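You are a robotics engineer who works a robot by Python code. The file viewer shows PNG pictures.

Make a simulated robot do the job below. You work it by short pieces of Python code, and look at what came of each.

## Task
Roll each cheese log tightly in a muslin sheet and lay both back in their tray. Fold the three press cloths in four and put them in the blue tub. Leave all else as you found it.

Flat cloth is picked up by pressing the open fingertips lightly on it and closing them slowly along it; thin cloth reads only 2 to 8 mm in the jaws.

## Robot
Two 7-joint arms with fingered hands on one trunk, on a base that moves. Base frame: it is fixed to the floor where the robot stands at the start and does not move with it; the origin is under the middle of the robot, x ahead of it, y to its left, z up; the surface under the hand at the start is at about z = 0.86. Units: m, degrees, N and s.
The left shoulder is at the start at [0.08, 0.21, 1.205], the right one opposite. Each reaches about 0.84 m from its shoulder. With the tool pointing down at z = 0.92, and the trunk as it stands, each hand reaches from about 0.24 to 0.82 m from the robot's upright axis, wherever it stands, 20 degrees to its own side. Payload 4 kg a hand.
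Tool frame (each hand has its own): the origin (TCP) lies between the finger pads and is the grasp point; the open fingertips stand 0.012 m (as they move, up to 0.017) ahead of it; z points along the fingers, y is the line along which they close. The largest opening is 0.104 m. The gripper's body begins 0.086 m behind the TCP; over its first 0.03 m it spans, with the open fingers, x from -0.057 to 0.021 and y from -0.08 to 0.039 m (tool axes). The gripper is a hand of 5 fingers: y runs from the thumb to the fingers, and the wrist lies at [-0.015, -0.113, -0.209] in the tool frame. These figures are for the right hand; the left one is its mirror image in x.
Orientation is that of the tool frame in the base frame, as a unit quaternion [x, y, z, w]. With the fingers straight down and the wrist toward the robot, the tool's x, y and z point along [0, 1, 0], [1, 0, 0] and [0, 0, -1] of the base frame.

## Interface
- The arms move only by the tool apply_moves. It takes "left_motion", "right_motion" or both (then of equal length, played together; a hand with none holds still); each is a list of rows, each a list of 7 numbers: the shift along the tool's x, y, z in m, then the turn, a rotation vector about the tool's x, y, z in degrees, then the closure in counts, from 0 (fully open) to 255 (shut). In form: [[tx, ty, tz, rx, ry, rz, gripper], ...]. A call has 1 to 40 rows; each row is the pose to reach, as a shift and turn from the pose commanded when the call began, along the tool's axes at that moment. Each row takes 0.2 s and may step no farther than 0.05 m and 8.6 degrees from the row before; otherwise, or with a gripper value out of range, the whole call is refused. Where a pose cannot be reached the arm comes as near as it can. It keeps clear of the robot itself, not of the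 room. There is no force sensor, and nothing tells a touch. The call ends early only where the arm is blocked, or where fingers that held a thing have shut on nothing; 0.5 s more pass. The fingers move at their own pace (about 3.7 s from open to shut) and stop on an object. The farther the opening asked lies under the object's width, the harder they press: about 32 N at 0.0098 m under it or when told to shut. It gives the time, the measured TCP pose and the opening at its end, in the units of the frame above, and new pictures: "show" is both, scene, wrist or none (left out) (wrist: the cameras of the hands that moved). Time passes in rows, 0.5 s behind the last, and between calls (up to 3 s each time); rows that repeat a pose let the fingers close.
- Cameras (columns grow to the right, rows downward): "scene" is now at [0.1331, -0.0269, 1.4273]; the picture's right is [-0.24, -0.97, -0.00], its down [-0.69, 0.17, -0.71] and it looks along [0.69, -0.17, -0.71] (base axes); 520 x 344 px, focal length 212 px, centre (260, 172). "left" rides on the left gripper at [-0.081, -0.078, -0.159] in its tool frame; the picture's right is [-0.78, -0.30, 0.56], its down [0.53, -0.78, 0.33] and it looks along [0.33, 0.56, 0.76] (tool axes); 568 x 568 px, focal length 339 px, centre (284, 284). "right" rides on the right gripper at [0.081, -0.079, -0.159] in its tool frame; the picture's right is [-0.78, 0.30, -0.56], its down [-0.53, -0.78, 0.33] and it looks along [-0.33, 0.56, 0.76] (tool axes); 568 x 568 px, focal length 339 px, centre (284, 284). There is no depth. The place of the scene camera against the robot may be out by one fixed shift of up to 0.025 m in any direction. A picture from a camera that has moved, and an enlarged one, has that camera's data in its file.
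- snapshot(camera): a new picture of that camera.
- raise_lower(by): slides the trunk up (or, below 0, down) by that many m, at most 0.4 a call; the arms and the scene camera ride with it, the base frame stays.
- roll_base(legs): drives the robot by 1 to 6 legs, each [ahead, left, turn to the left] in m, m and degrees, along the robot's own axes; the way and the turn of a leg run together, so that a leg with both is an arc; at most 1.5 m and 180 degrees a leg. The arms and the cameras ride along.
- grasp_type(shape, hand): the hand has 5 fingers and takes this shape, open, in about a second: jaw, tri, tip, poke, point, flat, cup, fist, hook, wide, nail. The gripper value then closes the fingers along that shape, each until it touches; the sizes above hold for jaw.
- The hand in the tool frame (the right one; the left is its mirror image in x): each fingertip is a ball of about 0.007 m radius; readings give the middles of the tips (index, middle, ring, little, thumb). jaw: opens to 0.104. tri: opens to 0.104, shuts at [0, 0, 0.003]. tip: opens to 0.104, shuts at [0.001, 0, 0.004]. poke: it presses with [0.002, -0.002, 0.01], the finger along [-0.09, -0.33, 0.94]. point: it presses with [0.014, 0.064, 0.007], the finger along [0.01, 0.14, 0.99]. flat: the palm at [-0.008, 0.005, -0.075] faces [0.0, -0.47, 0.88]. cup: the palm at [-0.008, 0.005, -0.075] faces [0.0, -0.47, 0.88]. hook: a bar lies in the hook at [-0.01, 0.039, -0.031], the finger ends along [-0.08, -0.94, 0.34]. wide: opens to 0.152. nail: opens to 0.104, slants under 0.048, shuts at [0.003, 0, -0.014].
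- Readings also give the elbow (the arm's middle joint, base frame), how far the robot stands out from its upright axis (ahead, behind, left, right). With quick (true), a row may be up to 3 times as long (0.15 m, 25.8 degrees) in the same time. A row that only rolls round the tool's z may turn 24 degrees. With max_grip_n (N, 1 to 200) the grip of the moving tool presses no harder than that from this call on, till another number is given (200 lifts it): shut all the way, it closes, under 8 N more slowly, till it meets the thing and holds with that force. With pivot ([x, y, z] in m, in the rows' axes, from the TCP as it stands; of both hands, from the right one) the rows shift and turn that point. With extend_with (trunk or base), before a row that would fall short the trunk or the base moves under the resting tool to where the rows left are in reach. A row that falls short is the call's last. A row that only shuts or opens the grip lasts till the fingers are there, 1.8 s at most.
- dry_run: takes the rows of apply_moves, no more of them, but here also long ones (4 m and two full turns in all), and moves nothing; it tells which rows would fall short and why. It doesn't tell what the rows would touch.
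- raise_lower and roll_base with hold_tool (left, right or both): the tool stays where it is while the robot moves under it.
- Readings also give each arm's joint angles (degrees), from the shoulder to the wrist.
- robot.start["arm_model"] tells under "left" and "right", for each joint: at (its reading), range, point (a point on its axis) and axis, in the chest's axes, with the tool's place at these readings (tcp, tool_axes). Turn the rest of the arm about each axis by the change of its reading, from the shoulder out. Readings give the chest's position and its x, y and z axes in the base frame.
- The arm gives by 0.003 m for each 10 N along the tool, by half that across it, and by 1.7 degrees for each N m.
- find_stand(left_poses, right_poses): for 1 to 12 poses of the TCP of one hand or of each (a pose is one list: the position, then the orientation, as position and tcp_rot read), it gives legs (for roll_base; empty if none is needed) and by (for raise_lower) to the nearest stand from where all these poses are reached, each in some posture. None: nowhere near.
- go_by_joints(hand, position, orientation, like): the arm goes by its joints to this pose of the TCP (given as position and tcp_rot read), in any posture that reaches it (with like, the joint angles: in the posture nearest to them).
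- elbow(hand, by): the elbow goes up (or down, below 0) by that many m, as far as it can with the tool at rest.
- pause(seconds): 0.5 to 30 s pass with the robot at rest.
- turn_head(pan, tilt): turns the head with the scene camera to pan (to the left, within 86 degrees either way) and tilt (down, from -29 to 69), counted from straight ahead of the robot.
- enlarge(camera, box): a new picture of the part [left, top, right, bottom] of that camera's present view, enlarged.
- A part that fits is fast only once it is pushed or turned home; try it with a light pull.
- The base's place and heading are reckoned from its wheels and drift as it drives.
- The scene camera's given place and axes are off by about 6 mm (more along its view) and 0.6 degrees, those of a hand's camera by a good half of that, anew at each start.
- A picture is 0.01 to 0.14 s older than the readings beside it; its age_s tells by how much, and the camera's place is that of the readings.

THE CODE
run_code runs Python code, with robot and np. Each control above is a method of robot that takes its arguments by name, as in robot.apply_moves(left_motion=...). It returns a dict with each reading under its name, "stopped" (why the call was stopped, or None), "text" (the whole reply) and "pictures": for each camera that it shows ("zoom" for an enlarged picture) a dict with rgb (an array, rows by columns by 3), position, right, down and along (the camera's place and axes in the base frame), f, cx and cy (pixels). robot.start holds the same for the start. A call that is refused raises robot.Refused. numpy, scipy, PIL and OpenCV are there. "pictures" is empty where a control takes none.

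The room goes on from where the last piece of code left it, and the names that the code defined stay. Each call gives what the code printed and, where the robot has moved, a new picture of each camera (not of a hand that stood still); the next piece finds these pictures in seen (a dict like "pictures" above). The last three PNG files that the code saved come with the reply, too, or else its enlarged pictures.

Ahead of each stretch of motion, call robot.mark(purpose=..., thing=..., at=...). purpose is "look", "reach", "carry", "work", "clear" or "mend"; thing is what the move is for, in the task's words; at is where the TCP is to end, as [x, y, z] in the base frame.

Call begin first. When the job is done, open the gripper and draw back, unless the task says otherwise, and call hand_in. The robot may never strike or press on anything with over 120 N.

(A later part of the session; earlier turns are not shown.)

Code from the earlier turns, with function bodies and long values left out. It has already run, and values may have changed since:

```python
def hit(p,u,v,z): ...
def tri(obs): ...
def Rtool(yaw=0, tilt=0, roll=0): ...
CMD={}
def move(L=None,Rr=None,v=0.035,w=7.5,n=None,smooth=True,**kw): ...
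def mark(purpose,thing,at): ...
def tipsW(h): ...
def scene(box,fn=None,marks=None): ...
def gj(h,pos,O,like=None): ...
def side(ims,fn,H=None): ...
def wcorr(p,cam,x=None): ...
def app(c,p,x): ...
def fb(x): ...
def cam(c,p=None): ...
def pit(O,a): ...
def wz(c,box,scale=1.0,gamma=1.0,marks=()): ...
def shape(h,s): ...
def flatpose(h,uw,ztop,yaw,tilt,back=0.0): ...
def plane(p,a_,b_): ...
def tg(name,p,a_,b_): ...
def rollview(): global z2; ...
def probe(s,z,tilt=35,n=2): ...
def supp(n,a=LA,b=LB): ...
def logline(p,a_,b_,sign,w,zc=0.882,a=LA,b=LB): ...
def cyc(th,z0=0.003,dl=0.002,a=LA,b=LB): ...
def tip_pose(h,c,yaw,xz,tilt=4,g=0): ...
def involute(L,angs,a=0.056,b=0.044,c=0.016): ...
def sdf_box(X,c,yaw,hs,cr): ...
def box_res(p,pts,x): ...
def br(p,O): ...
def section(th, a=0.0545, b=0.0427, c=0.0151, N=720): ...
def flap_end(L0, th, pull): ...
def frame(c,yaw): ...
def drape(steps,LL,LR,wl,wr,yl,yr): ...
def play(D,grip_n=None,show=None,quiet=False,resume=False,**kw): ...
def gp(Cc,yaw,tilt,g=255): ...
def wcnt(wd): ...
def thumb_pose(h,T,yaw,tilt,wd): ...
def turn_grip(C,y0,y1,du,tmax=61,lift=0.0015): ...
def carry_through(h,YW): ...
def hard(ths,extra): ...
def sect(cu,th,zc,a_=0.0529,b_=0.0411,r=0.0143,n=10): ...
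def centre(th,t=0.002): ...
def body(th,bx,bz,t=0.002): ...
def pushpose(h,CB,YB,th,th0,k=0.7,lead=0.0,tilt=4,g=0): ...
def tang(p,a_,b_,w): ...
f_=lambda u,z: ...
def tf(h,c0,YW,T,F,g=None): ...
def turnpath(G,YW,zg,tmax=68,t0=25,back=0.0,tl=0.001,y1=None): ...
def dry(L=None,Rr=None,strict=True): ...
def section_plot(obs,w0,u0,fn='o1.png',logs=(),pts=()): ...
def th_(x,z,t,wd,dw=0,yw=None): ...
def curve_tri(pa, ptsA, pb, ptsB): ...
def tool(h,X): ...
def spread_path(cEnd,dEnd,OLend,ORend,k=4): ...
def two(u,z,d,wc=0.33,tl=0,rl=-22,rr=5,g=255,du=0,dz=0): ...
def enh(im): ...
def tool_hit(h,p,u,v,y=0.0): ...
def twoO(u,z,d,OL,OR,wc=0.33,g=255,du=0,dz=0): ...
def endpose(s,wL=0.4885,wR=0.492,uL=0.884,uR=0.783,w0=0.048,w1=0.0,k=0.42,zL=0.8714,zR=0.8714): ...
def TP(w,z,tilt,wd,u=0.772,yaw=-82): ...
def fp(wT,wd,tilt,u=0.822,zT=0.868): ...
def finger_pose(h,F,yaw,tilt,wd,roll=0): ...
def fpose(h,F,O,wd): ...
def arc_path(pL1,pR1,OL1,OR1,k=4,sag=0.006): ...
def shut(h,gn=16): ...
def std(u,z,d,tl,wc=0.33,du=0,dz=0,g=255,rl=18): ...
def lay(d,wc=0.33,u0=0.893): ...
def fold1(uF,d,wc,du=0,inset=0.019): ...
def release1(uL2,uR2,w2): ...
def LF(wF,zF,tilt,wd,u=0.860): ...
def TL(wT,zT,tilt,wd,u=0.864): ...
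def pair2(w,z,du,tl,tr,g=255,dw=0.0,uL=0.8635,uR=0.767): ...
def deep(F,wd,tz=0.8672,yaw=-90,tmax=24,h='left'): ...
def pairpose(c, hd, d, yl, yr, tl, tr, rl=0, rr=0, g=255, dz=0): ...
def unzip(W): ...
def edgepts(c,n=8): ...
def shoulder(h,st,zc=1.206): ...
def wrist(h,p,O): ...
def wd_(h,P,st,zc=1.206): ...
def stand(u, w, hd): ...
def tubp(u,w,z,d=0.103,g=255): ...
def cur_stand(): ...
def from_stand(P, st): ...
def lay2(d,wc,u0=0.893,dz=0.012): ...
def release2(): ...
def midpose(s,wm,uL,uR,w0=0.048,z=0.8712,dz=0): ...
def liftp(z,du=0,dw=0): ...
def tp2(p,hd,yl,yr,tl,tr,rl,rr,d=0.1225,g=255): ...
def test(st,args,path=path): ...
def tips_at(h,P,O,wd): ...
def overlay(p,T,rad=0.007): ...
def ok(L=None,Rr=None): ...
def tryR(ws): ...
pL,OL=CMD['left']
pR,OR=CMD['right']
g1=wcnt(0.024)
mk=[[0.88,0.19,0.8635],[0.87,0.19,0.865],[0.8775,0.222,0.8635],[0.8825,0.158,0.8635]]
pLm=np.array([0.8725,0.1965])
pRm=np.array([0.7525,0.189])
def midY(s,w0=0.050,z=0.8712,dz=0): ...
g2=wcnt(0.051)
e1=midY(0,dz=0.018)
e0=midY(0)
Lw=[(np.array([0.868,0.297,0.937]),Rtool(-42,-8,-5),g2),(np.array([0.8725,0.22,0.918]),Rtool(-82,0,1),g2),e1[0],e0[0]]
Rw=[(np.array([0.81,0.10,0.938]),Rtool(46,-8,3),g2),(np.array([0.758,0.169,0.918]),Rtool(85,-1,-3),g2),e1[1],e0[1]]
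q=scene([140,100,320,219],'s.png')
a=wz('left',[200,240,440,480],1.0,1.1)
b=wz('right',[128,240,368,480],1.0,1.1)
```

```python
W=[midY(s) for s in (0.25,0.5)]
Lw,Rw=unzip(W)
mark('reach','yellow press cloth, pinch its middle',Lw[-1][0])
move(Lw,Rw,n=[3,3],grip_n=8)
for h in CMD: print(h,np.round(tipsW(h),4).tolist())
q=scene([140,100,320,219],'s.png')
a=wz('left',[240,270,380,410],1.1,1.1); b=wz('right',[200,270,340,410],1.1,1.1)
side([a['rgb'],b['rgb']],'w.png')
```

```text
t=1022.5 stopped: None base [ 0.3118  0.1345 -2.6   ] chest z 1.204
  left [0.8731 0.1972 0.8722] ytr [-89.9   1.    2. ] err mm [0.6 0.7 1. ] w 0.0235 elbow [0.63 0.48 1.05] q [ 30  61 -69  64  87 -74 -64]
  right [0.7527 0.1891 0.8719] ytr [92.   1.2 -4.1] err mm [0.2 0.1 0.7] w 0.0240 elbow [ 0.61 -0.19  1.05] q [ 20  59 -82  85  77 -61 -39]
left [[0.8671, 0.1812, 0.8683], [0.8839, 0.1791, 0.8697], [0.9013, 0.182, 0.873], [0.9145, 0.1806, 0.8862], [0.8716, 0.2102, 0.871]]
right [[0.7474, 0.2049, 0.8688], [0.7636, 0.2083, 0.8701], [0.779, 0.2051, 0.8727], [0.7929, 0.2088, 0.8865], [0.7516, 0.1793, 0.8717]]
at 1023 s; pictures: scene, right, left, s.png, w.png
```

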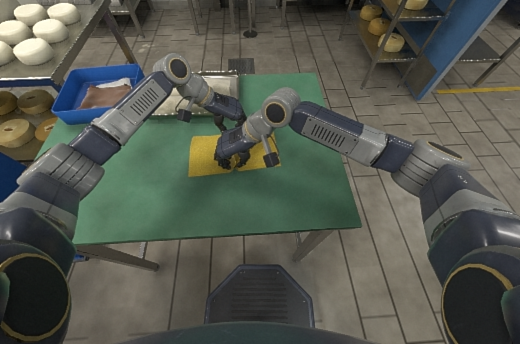

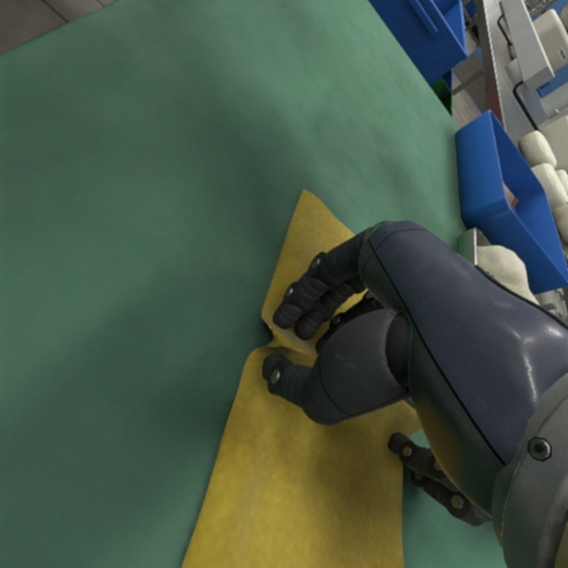

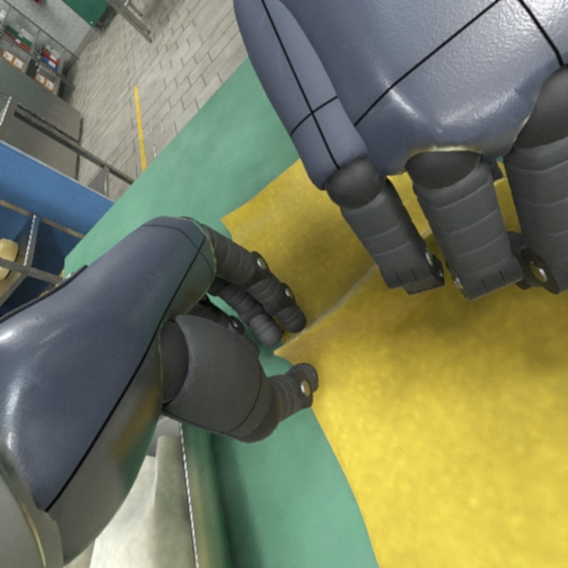

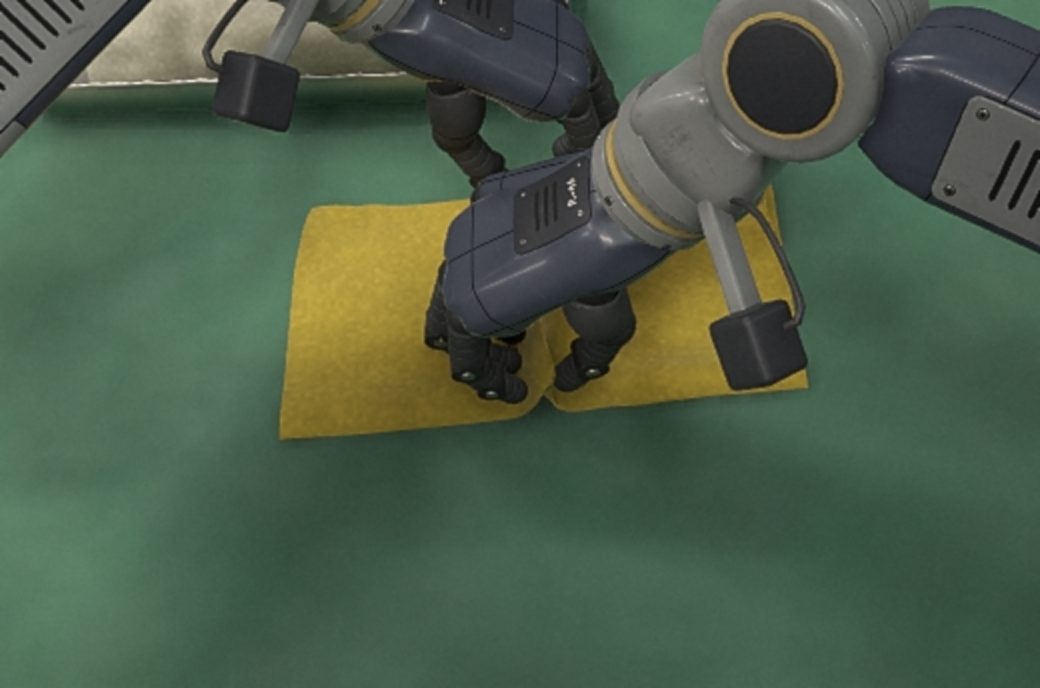

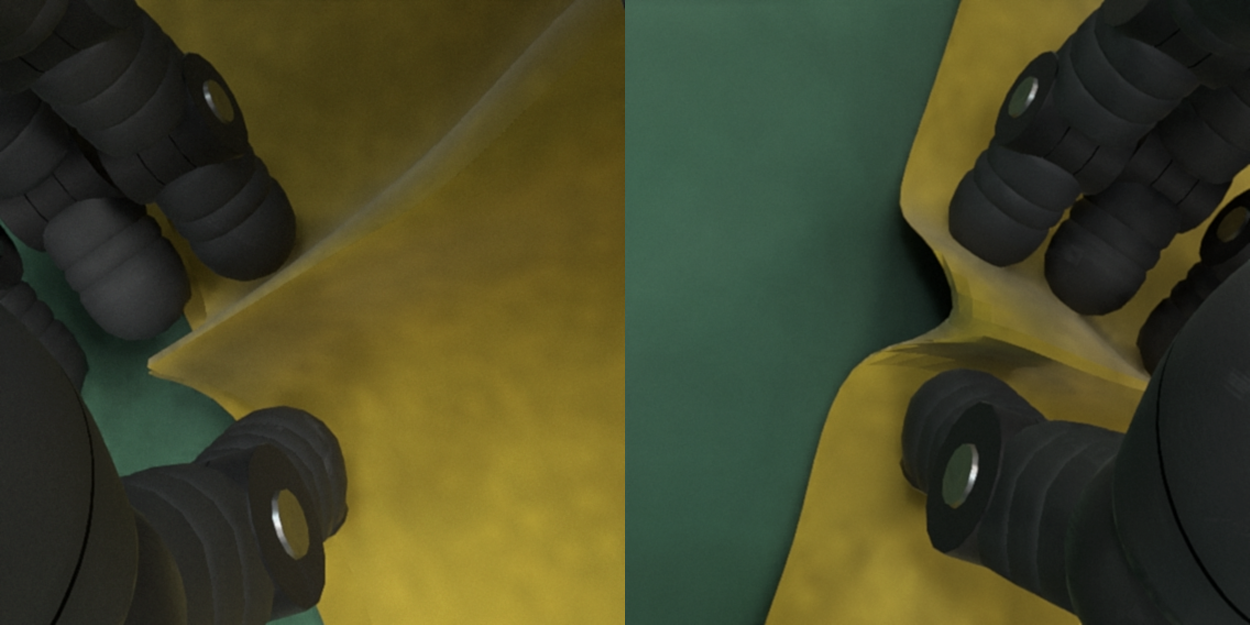

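```python
W=[midY(s) for s in (0.75,1.0)]
Lw,Rw=unzip(W)
move(Lw,Rw,n=[3,2],grip_n=8,quiet=True)
move([Lw[-1]],[Rw[-1]],n=[1],grip_n=15)
q=scene([140,100,320,219],'s.png')
a=wz('left',[240,270,380,410],1.1,1.0); b=wz('right',[200,270,340,410],1.1,1.0)
side([a['rgb'],b['rgb']],'w.png')
```

```text
t=1025.2 stopped: None base [ 0.3118  0.1345 -2.6   ] chest z 1.204
  left [0.8728 0.1968 0.8723] ytr [-89.7   1.5   1.8] err mm [0.3 0.3 1.1] w 0.0085 elbow [0.63 0.48 1.05] q [ 30  60 -69  64  88 -74 -65]
  right [0.7532 0.1889 0.8722] ytr [91.9  1.4 -4.2] err mm [ 0.7 -0.1  1. ] w 0.0129 elbow [ 0.61 -0.19  1.05] q [ 20  59 -82  85  78 -61 -39]
at 1025 s; pictures: scene, right, left, s.png, w.png
```

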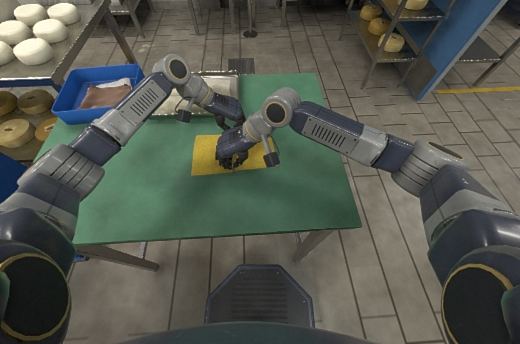

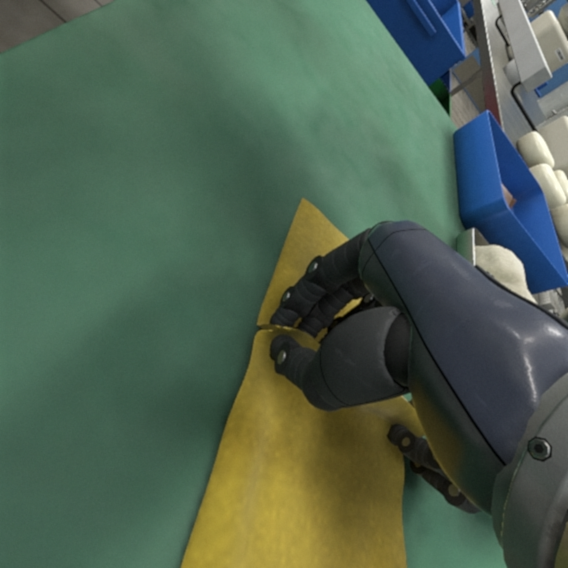

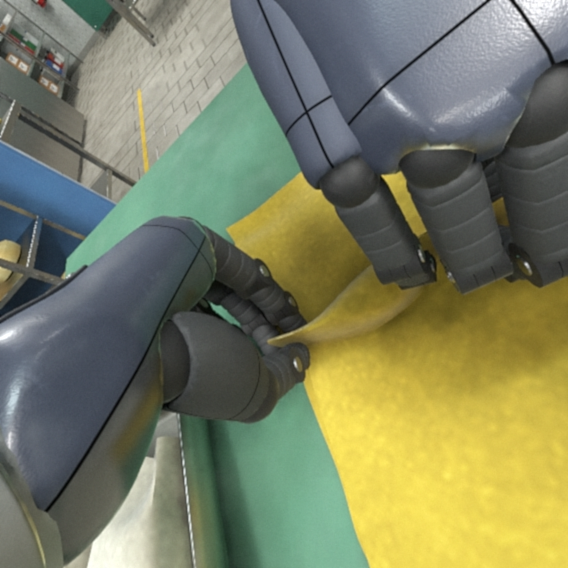

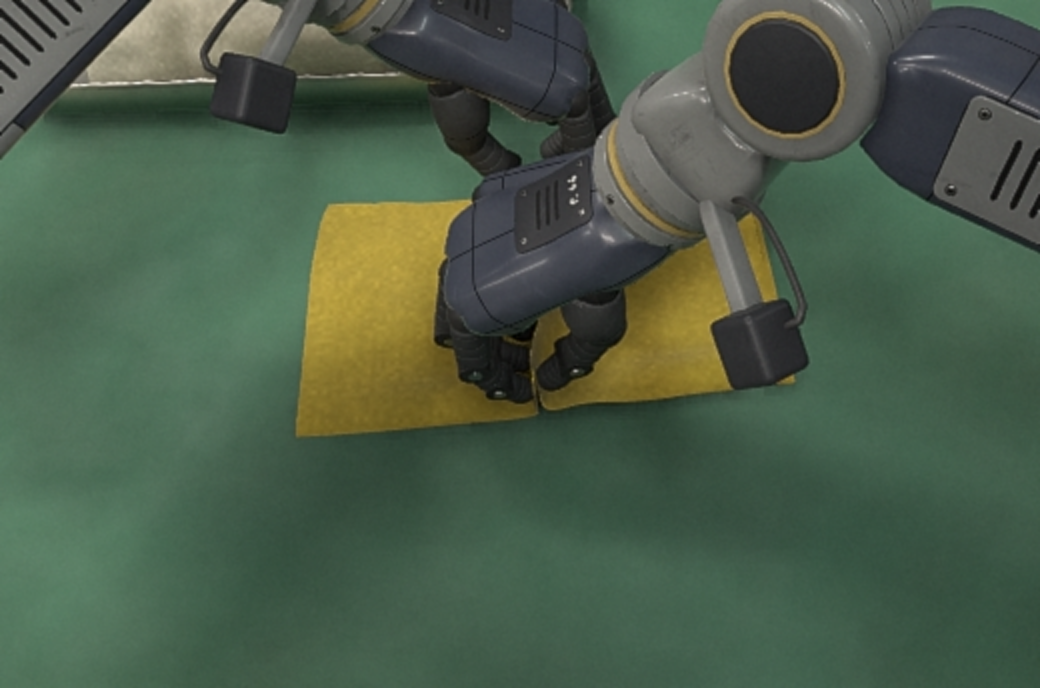

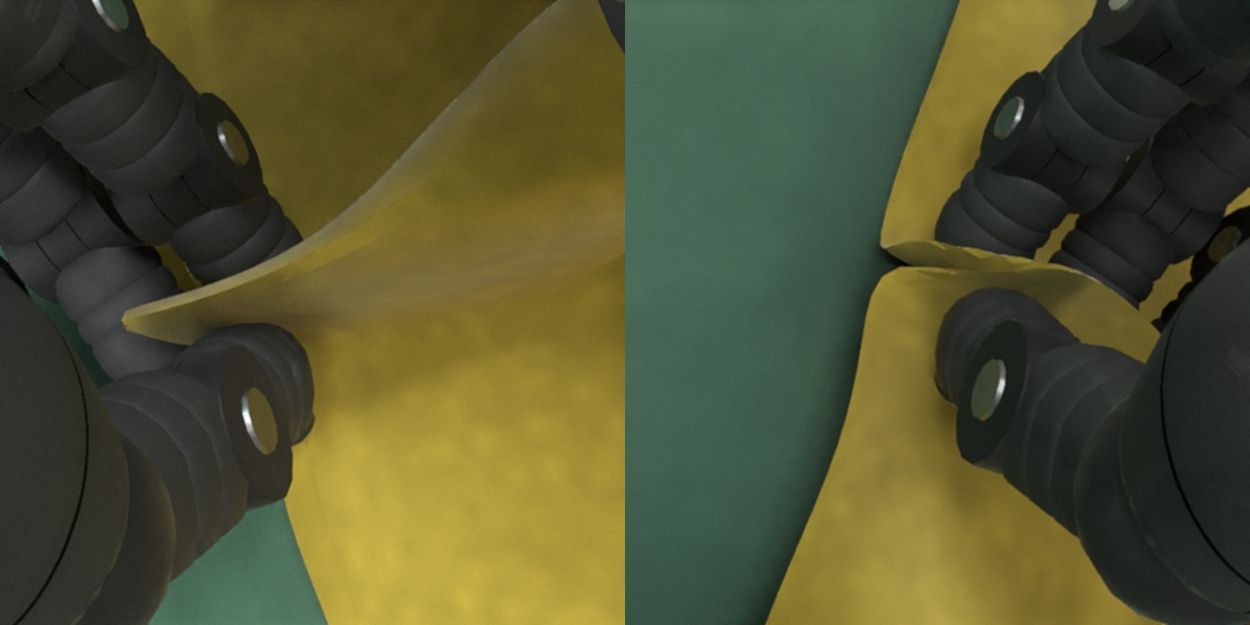

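```python
def liftY(z): return (np.r_[pLm,z],Rtool(-90,1.7,2),255),(np.r_[pRm,z],Rtool(92,1.5,-4),255)
W=[liftY(0.89),liftY(0.95),liftY(1.03)]
Lw,Rw=unzip(W); dry(Lw,Rw)
mark('work','yellow press cloth, second fold',Lw[-1][0])
move(Lw,Rw,n=[3,4,5],resume=True)
q=scene([170,70,290,190],'s.png')
a=wz('left',[260,200,568,508],1.2,1.0); b=wz('right',[130,230,430,530],1.2,1.0)
side([a['rgb'],b['rgb']],'w.png')
```

```text
every row is in reach
t=1028.8 stopped: None base [ 0.3118  0.1345 -2.6   ] chest z 1.204
  left [0.8725 0.1975 1.0298] ytr [-89.7   1.5   1.8] err mm [ 0.   1.  -0.2] w 0.0031 elbow [0.66 0.49 1.12] q [ 29  77 -61  69  96 -86 -52]
  right [0.7528 0.1882 1.0295] ytr [92.   1.2 -4.1] err mm [ 0.3 -0.8 -0.5] w 0.0100 elbow [ 0.65 -0.19  1.12] q [ 17  76 -68  90  88 -76 -28]
at 1029 s; pictures: scene, right, left, s.png, w.png
```

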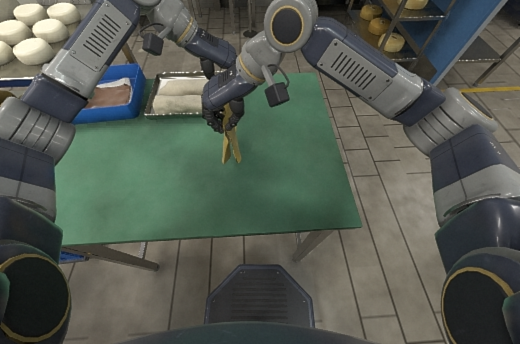

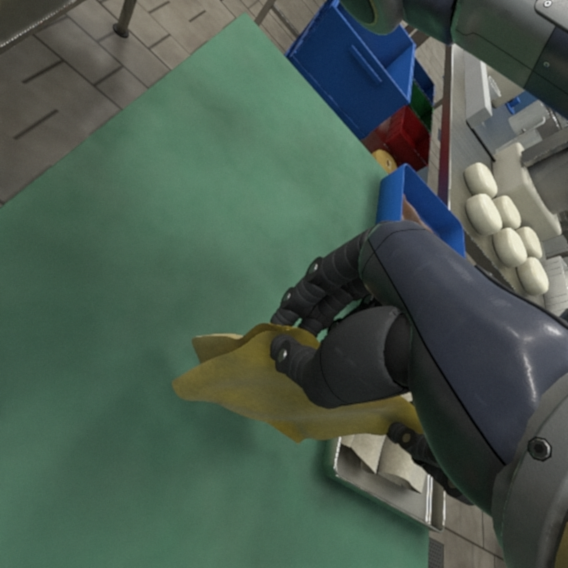

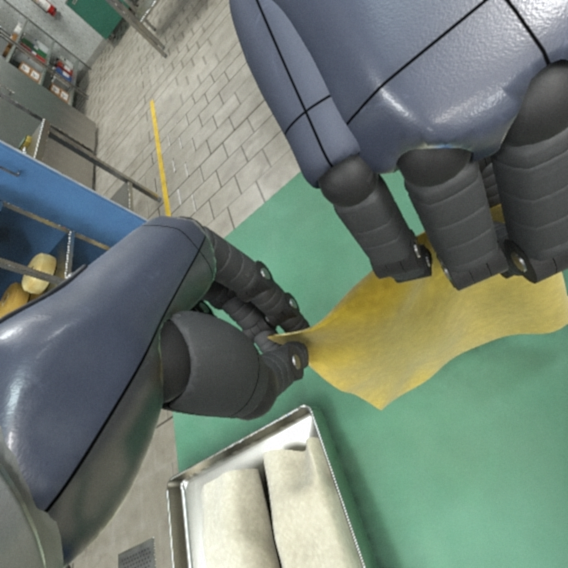

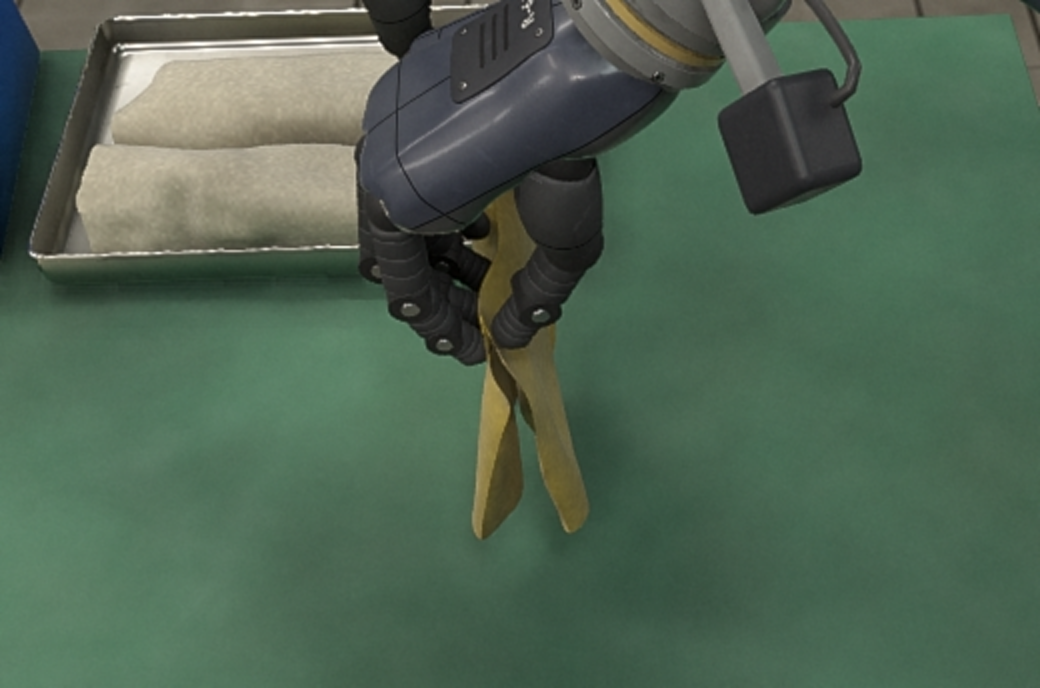

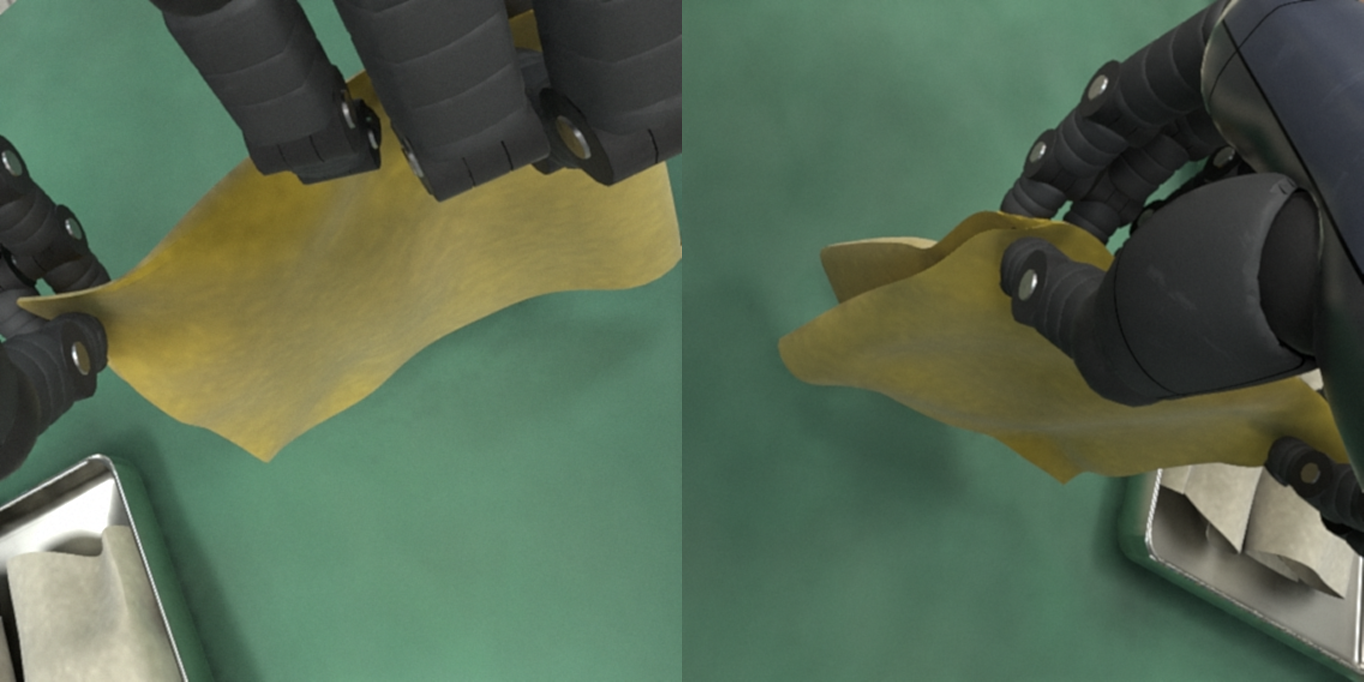

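```python
st=(0.432,0.425,3)
def tpY(p,g=255): return pairpose(list(p),-85,0.1202,-85,92.5,10,5,19,-4,g=g)
pathY=[(1.056,0.487,1.08),(1.055,0.494,1.052),(1.054,0.503,1.034),(1.052,0.552,1.008),(1.050,0.603,0.968),(1.047,0.650,0.933),(1.045,0.688,0.910)]
W=[tpY(p) for p in pathY]
dry([from_stand(a,st) for a,b in W],[from_stand(b,st) for a,b in W])
Lw=[from_stand(W[0][0],st)]; Rw=[from_stand(W[0][1],st)]
mark('carry','yellow press cloth, to the blue tub',W[0][0][0])
move(Lw,Rw,n=[7],resume=True)
stand(*st)
q=scene([150,30,370,175],'s.png')
```

```text
every row is in reach
t=1031.9 stopped: None base [ 0.3118  0.1345 -2.6   ] chest z 1.205
  left [1.0073 0.1376 1.0803] ytr [-90.5   9.9  19.4] err mm [0.  0.6 0.3] w 0.0031 elbow [0.7  0.4  1.17] q [ 11  85 -53  37  95 -74 -78]
  right [0.8871 0.1379 1.0796] ytr [86.9  4.8 -3.9] err mm [-0.  -0.5 -0.4] w 0.0097 elbow [ 0.67 -0.17  1.16] q [ 13  84 -60  59  97 -80 -48]
chest [0.4314 0.4274 1.2054] stopped None err before {'left': array([0. , 0.6, 0.3]), 'right': array([-0. , -0.5, -0.4])}
t=1034.7 stopped: None base [0.4253 0.4276 3.    ] chest z 1.205
  left [1.1146 0.4958 1.0802] ytr [-84.9  10.1  18.9] err mm [0. 0. 0.] w 0.0031 elbow [0.78 0.73 1.17] q [ 11  85 -53  36  95 -75 -78]
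  right [0.9949 0.4836 1.0793] ytr [92.4  5.  -3.9] err mm [0. 0. 0.] w 0.0097 elbow [0.81 0.15 1.16] q [ 13  84 -60  59  97 -80 -48]
at 1035 s; pictures: scene, right, left, s.png
```

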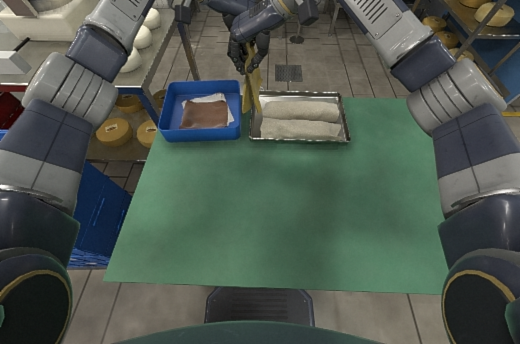

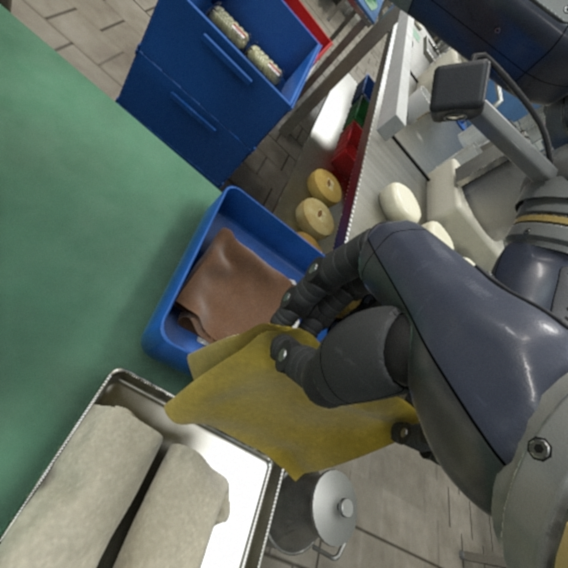

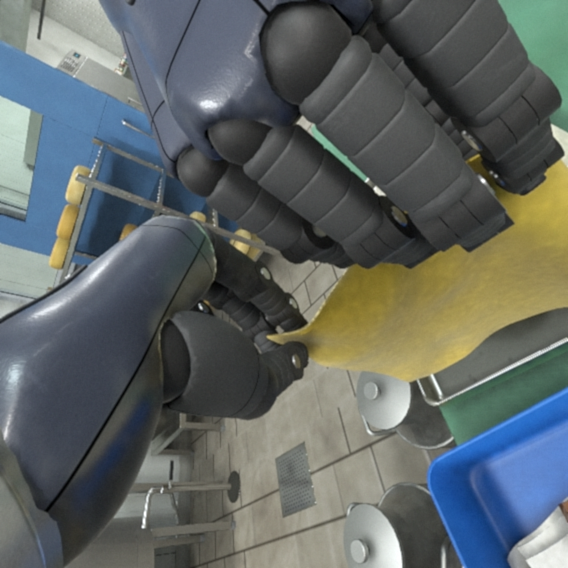

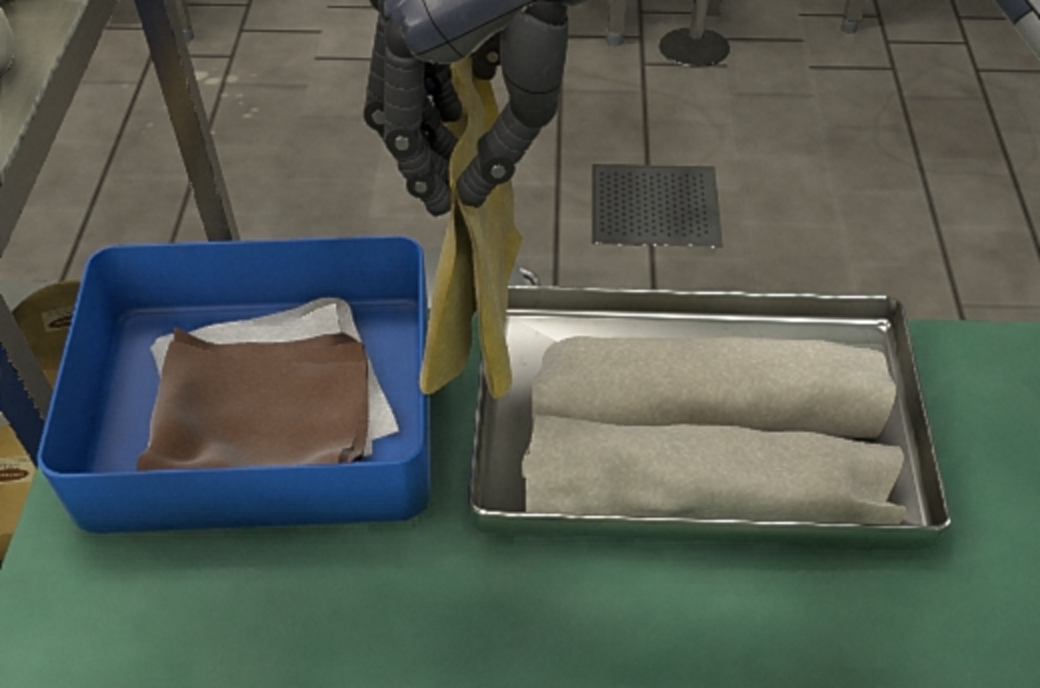

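```python
for nm,px,z in [('far rim',(110,245),0.92),('far rim',(240,240),0.92),('far rim',(400,237),0.92),('near',(65,474),0.92),('near',(240,470),0.92),('near',(400,464),0.92),('left',(65,355),0.92),('right',(427,430),0.92),('right',(423,270),0.92),
   ('brown',(177,329),0.885),('brown',(140,465),0.885),('brown',(366,345),0.878),('brown',(365,452),0.878)]:
    print(nm,px,np.round(hit(q,*px,z),4))
b=cam('right')
print(tri([(q,499,397),(b,168,415)]),tri([(q,427,393),(b,188,358)]),tri([(q,521,240),(b,296,478)]))
```

```text
far rim (110, 245) [1.1485 0.7588 0.92  ]
far rim (240, 240) [1.159  0.6667 0.92  ]
far rim (400, 237) [1.1686 0.552  0.92  ]
near (65, 474) [0.9361 0.7318 0.92  ]
near (240, 470) [0.9451 0.6255 0.92  ]
near (400, 464) [0.9552 0.528  0.92  ]
left (65, 355) [1.0372 0.7602 0.92  ]
right (427, 430) [0.984  0.5142 0.92  ]
right (423, 270) [1.134  0.5318 0.92  ]
brown (177, 329) [1.1045 0.7108 0.885 ]
brown (140, 465) [0.9757 0.7066 0.885 ]
brown (366, 345) [1.1032 0.5738 0.878 ]
brown (365, 452) [1.0012 0.5613 0.878 ]
(array([1.0025, 0.4656, 0.9297]), [array([6.5, 3.2]), array([ 4.3, -4.3])]) (array([0.9907, 0.51  , 0.9423]), [array([4.9, 3.4]), array([ 3.4, -2.6])]) (array([1.1386, 0.4629, 0.9435]), [array([0.1, 0.1]), array([ 0.1, -0.1])])
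at 1035 s; pictures: none, as the robot has not moved
```

```python
pathY=[(1.054,0.487,1.05),(1.053,0.500,1.036),(1.052,0.552,1.010),(1.050,0.603,0.970),(1.047,0.652,0.934),(1.045,0.692,0.910)]
W=[tpY(p) for p in pathY]
Lw,Rw=unzip(W); dry(Lw,Rw)
mark('carry','yellow press cloth, into the blue tub',Lw[-1][0])
move(Lw[:4],Rw[:4],n=[3,2,4,4],resume=True)
q=scene([150,30,290,150],'s.png')
a=wz('left',[260,170,560,470],1.0,0.9); b=wz('right',[100,280,388,568],1.0,0.9)
side([a['rgb'],b['rgb']],'w.png',620)
```

```text
every row is in reach
t=1040.6 stopped: None base [0.4254 0.4276 3.    ] chest z 1.206
  left [1.1098 0.6086 0.9695] ytr [-85.   10.1  19. ] err mm [-0.1  0.3 -0.5] w 0.0031 elbow [0.75 0.77 1.11] q [ 21  74 -52  33  96 -76 -96]
  right [0.99   0.5977 0.9697] ytr [92.4  5.  -3.9] err mm [-0.1 -0.1 -0.3] w 0.0097 elbow [0.81 0.24 1.12] q [ -3  75 -64  47  90 -66 -51]
at 1041 s; pictures: scene, right, left, s.png, w.png
```

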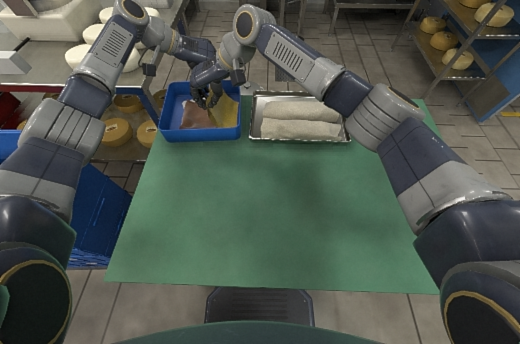

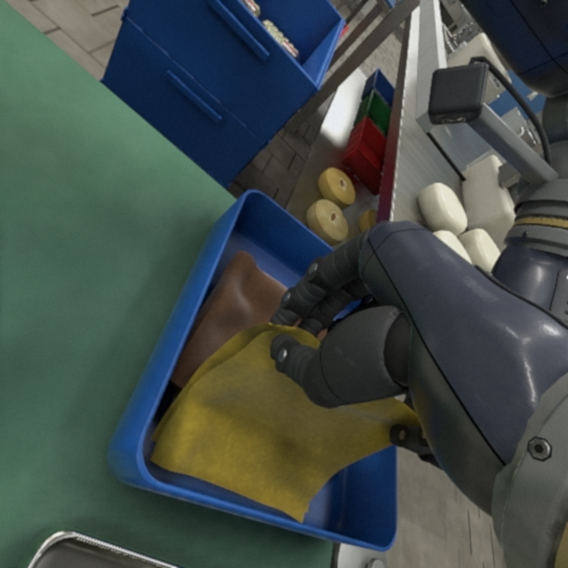

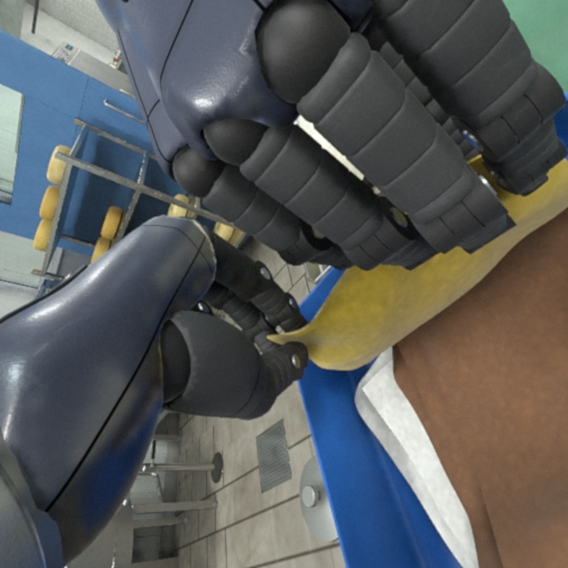

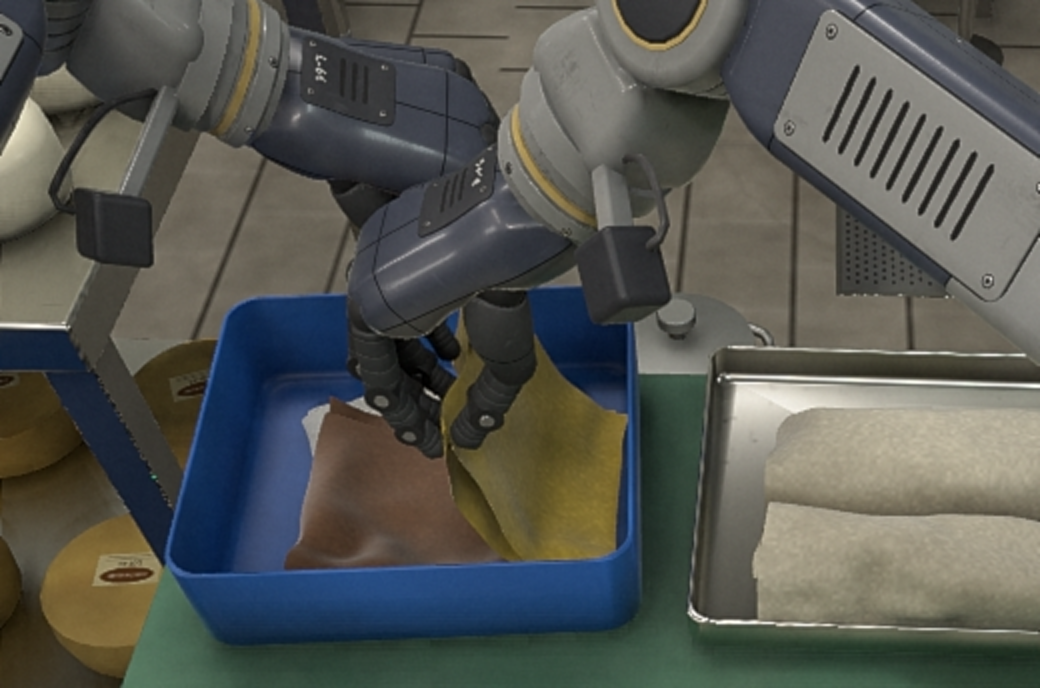

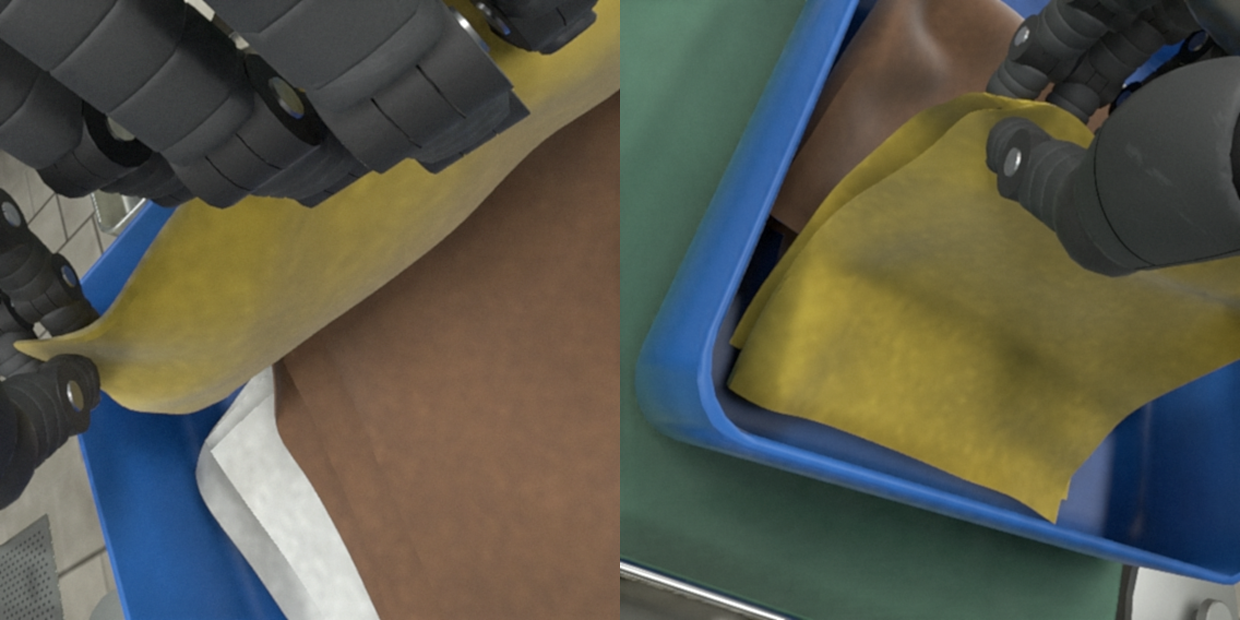

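```python
W=[tpY(p) for p in [(1.047,0.648,0.936),(1.045,0.683,0.909)]]
Lw,Rw=unzip(W); dry(Lw,Rw)
move(Lw,Rw,n=[4,4],resume=True)
q=scene([150,30,290,150],'s.png')
a=wz('left',[260,170,560,470],1.0,0.9); b=wz('right',[100,280,388,568],1.0,0.9)
side([a['rgb'],b['rgb']],'w.png',620)
```

```text
every row is in reach
t=1043.4 stopped: None base [0.4254 0.4276 3.    ] chest z 1.206
  left [1.1046 0.6889 0.9096] ytr [-85.   10.1  19. ] err mm [-0.3  0.6  0.6] w 0.0031 elbow [0.75 0.77 1.11] q [  22   74  -48   16   96  -80 -114]
  right [0.9853 0.6787 0.9083] ytr [92.4  4.9 -4. ] err mm [ 0.2  0.9 -0.7] w 0.0097 elbow [0.79 0.32 1.12] q [-21  75 -62  23  92 -58 -60]
at 1043 s; pictures: scene, right, left, s.png, w.png
```

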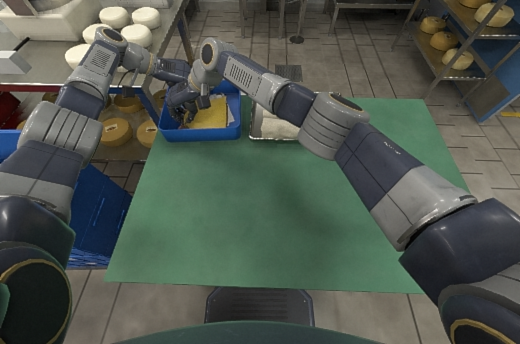

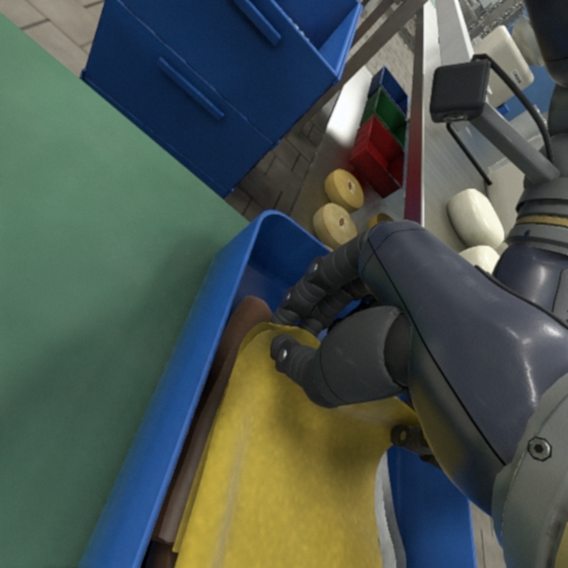

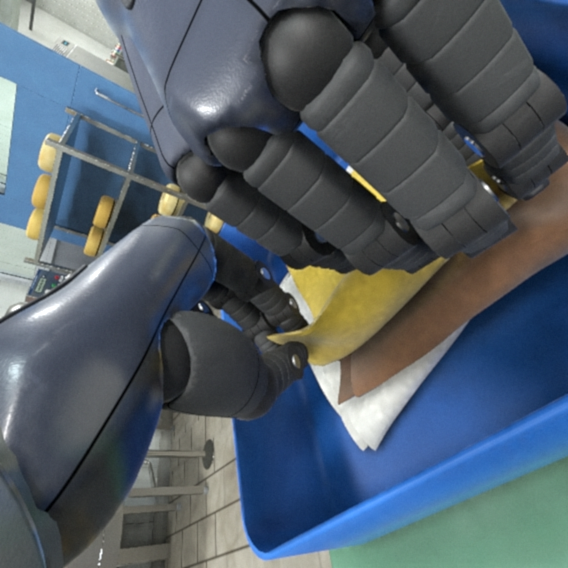

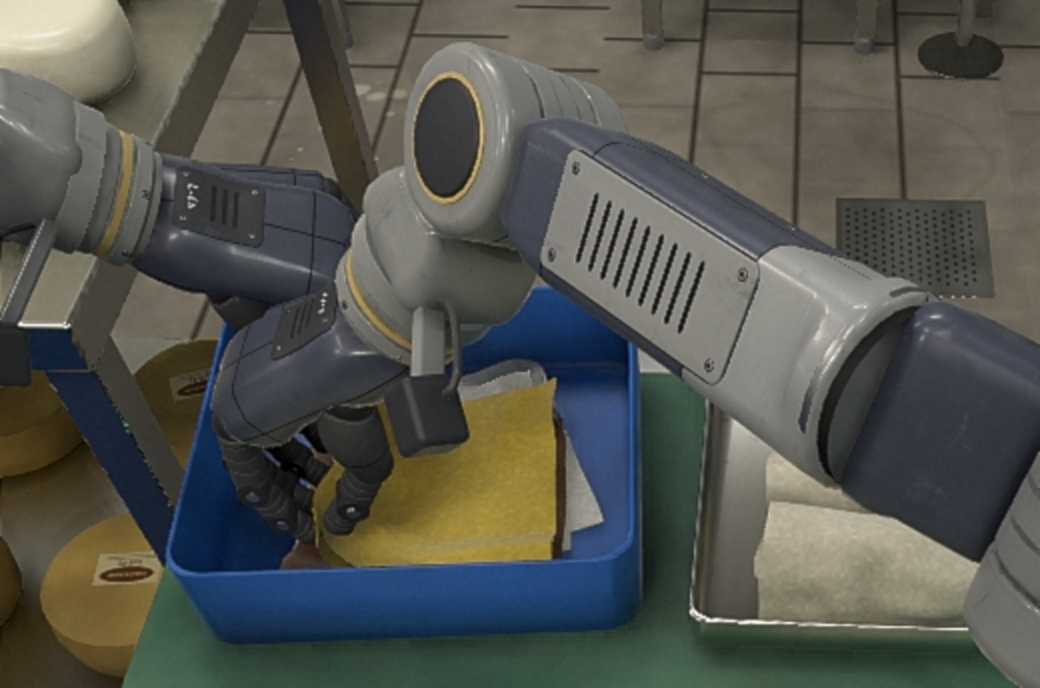

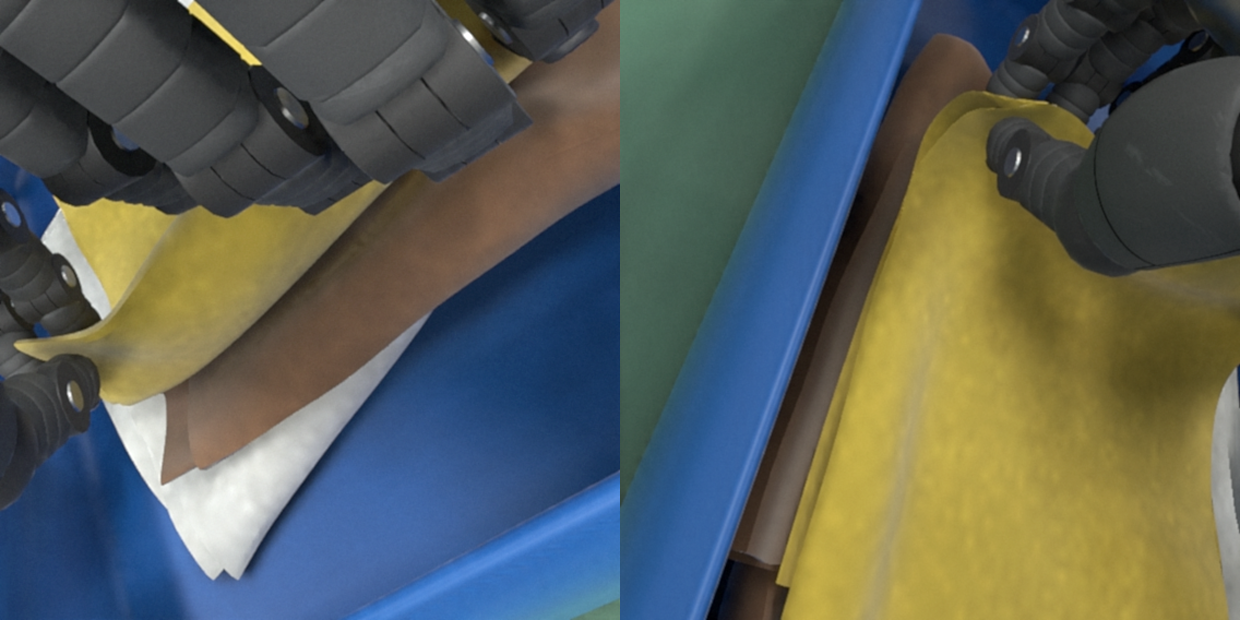

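```python
g1=wcnt(0.025)
W=[tpY(p,g=g1) for p in [(1.044,0.686,0.905),(1.043,0.699,0.921),(1.039,0.707,0.950),(1.02,0.695,0.99)]]
Lw,Rw=unzip(W); dry(Lw,Rw)
mark('clear','yellow press cloth',Lw[-1][0])
move(Lw,Rw,n=[5,3,3,3])
c=scene([170,80,250,140]); b=wz('right',[110,340,338,568],1.0,0.9); a=wz('left',[290,230,568,508],1.0,0.9)
side([c['rgb'],b['rgb'],a['rgb']],'w.png',600)
```

```text
every row is in reach
t=1047.7 stopped: None base [0.4254 0.4276 3.    ] chest z 1.206
  left [1.0798 0.6998 0.9912] ytr [-85.   10.1  19. ] err mm [-0.1 -0.5  1.2] w 0.0236 elbow [0.72 0.82 1.12] q [  32   75  -51   35   97  -85 -100]
  right [0.9599 0.6905 0.9906] ytr [92.4  5.  -3.9] err mm [-0.2  0.7  0.6] w 0.0262 elbow [0.8  0.31 1.15] q [-18  81 -65  36  90 -62 -46]
at 1048 s; pictures: scene, right, left
```

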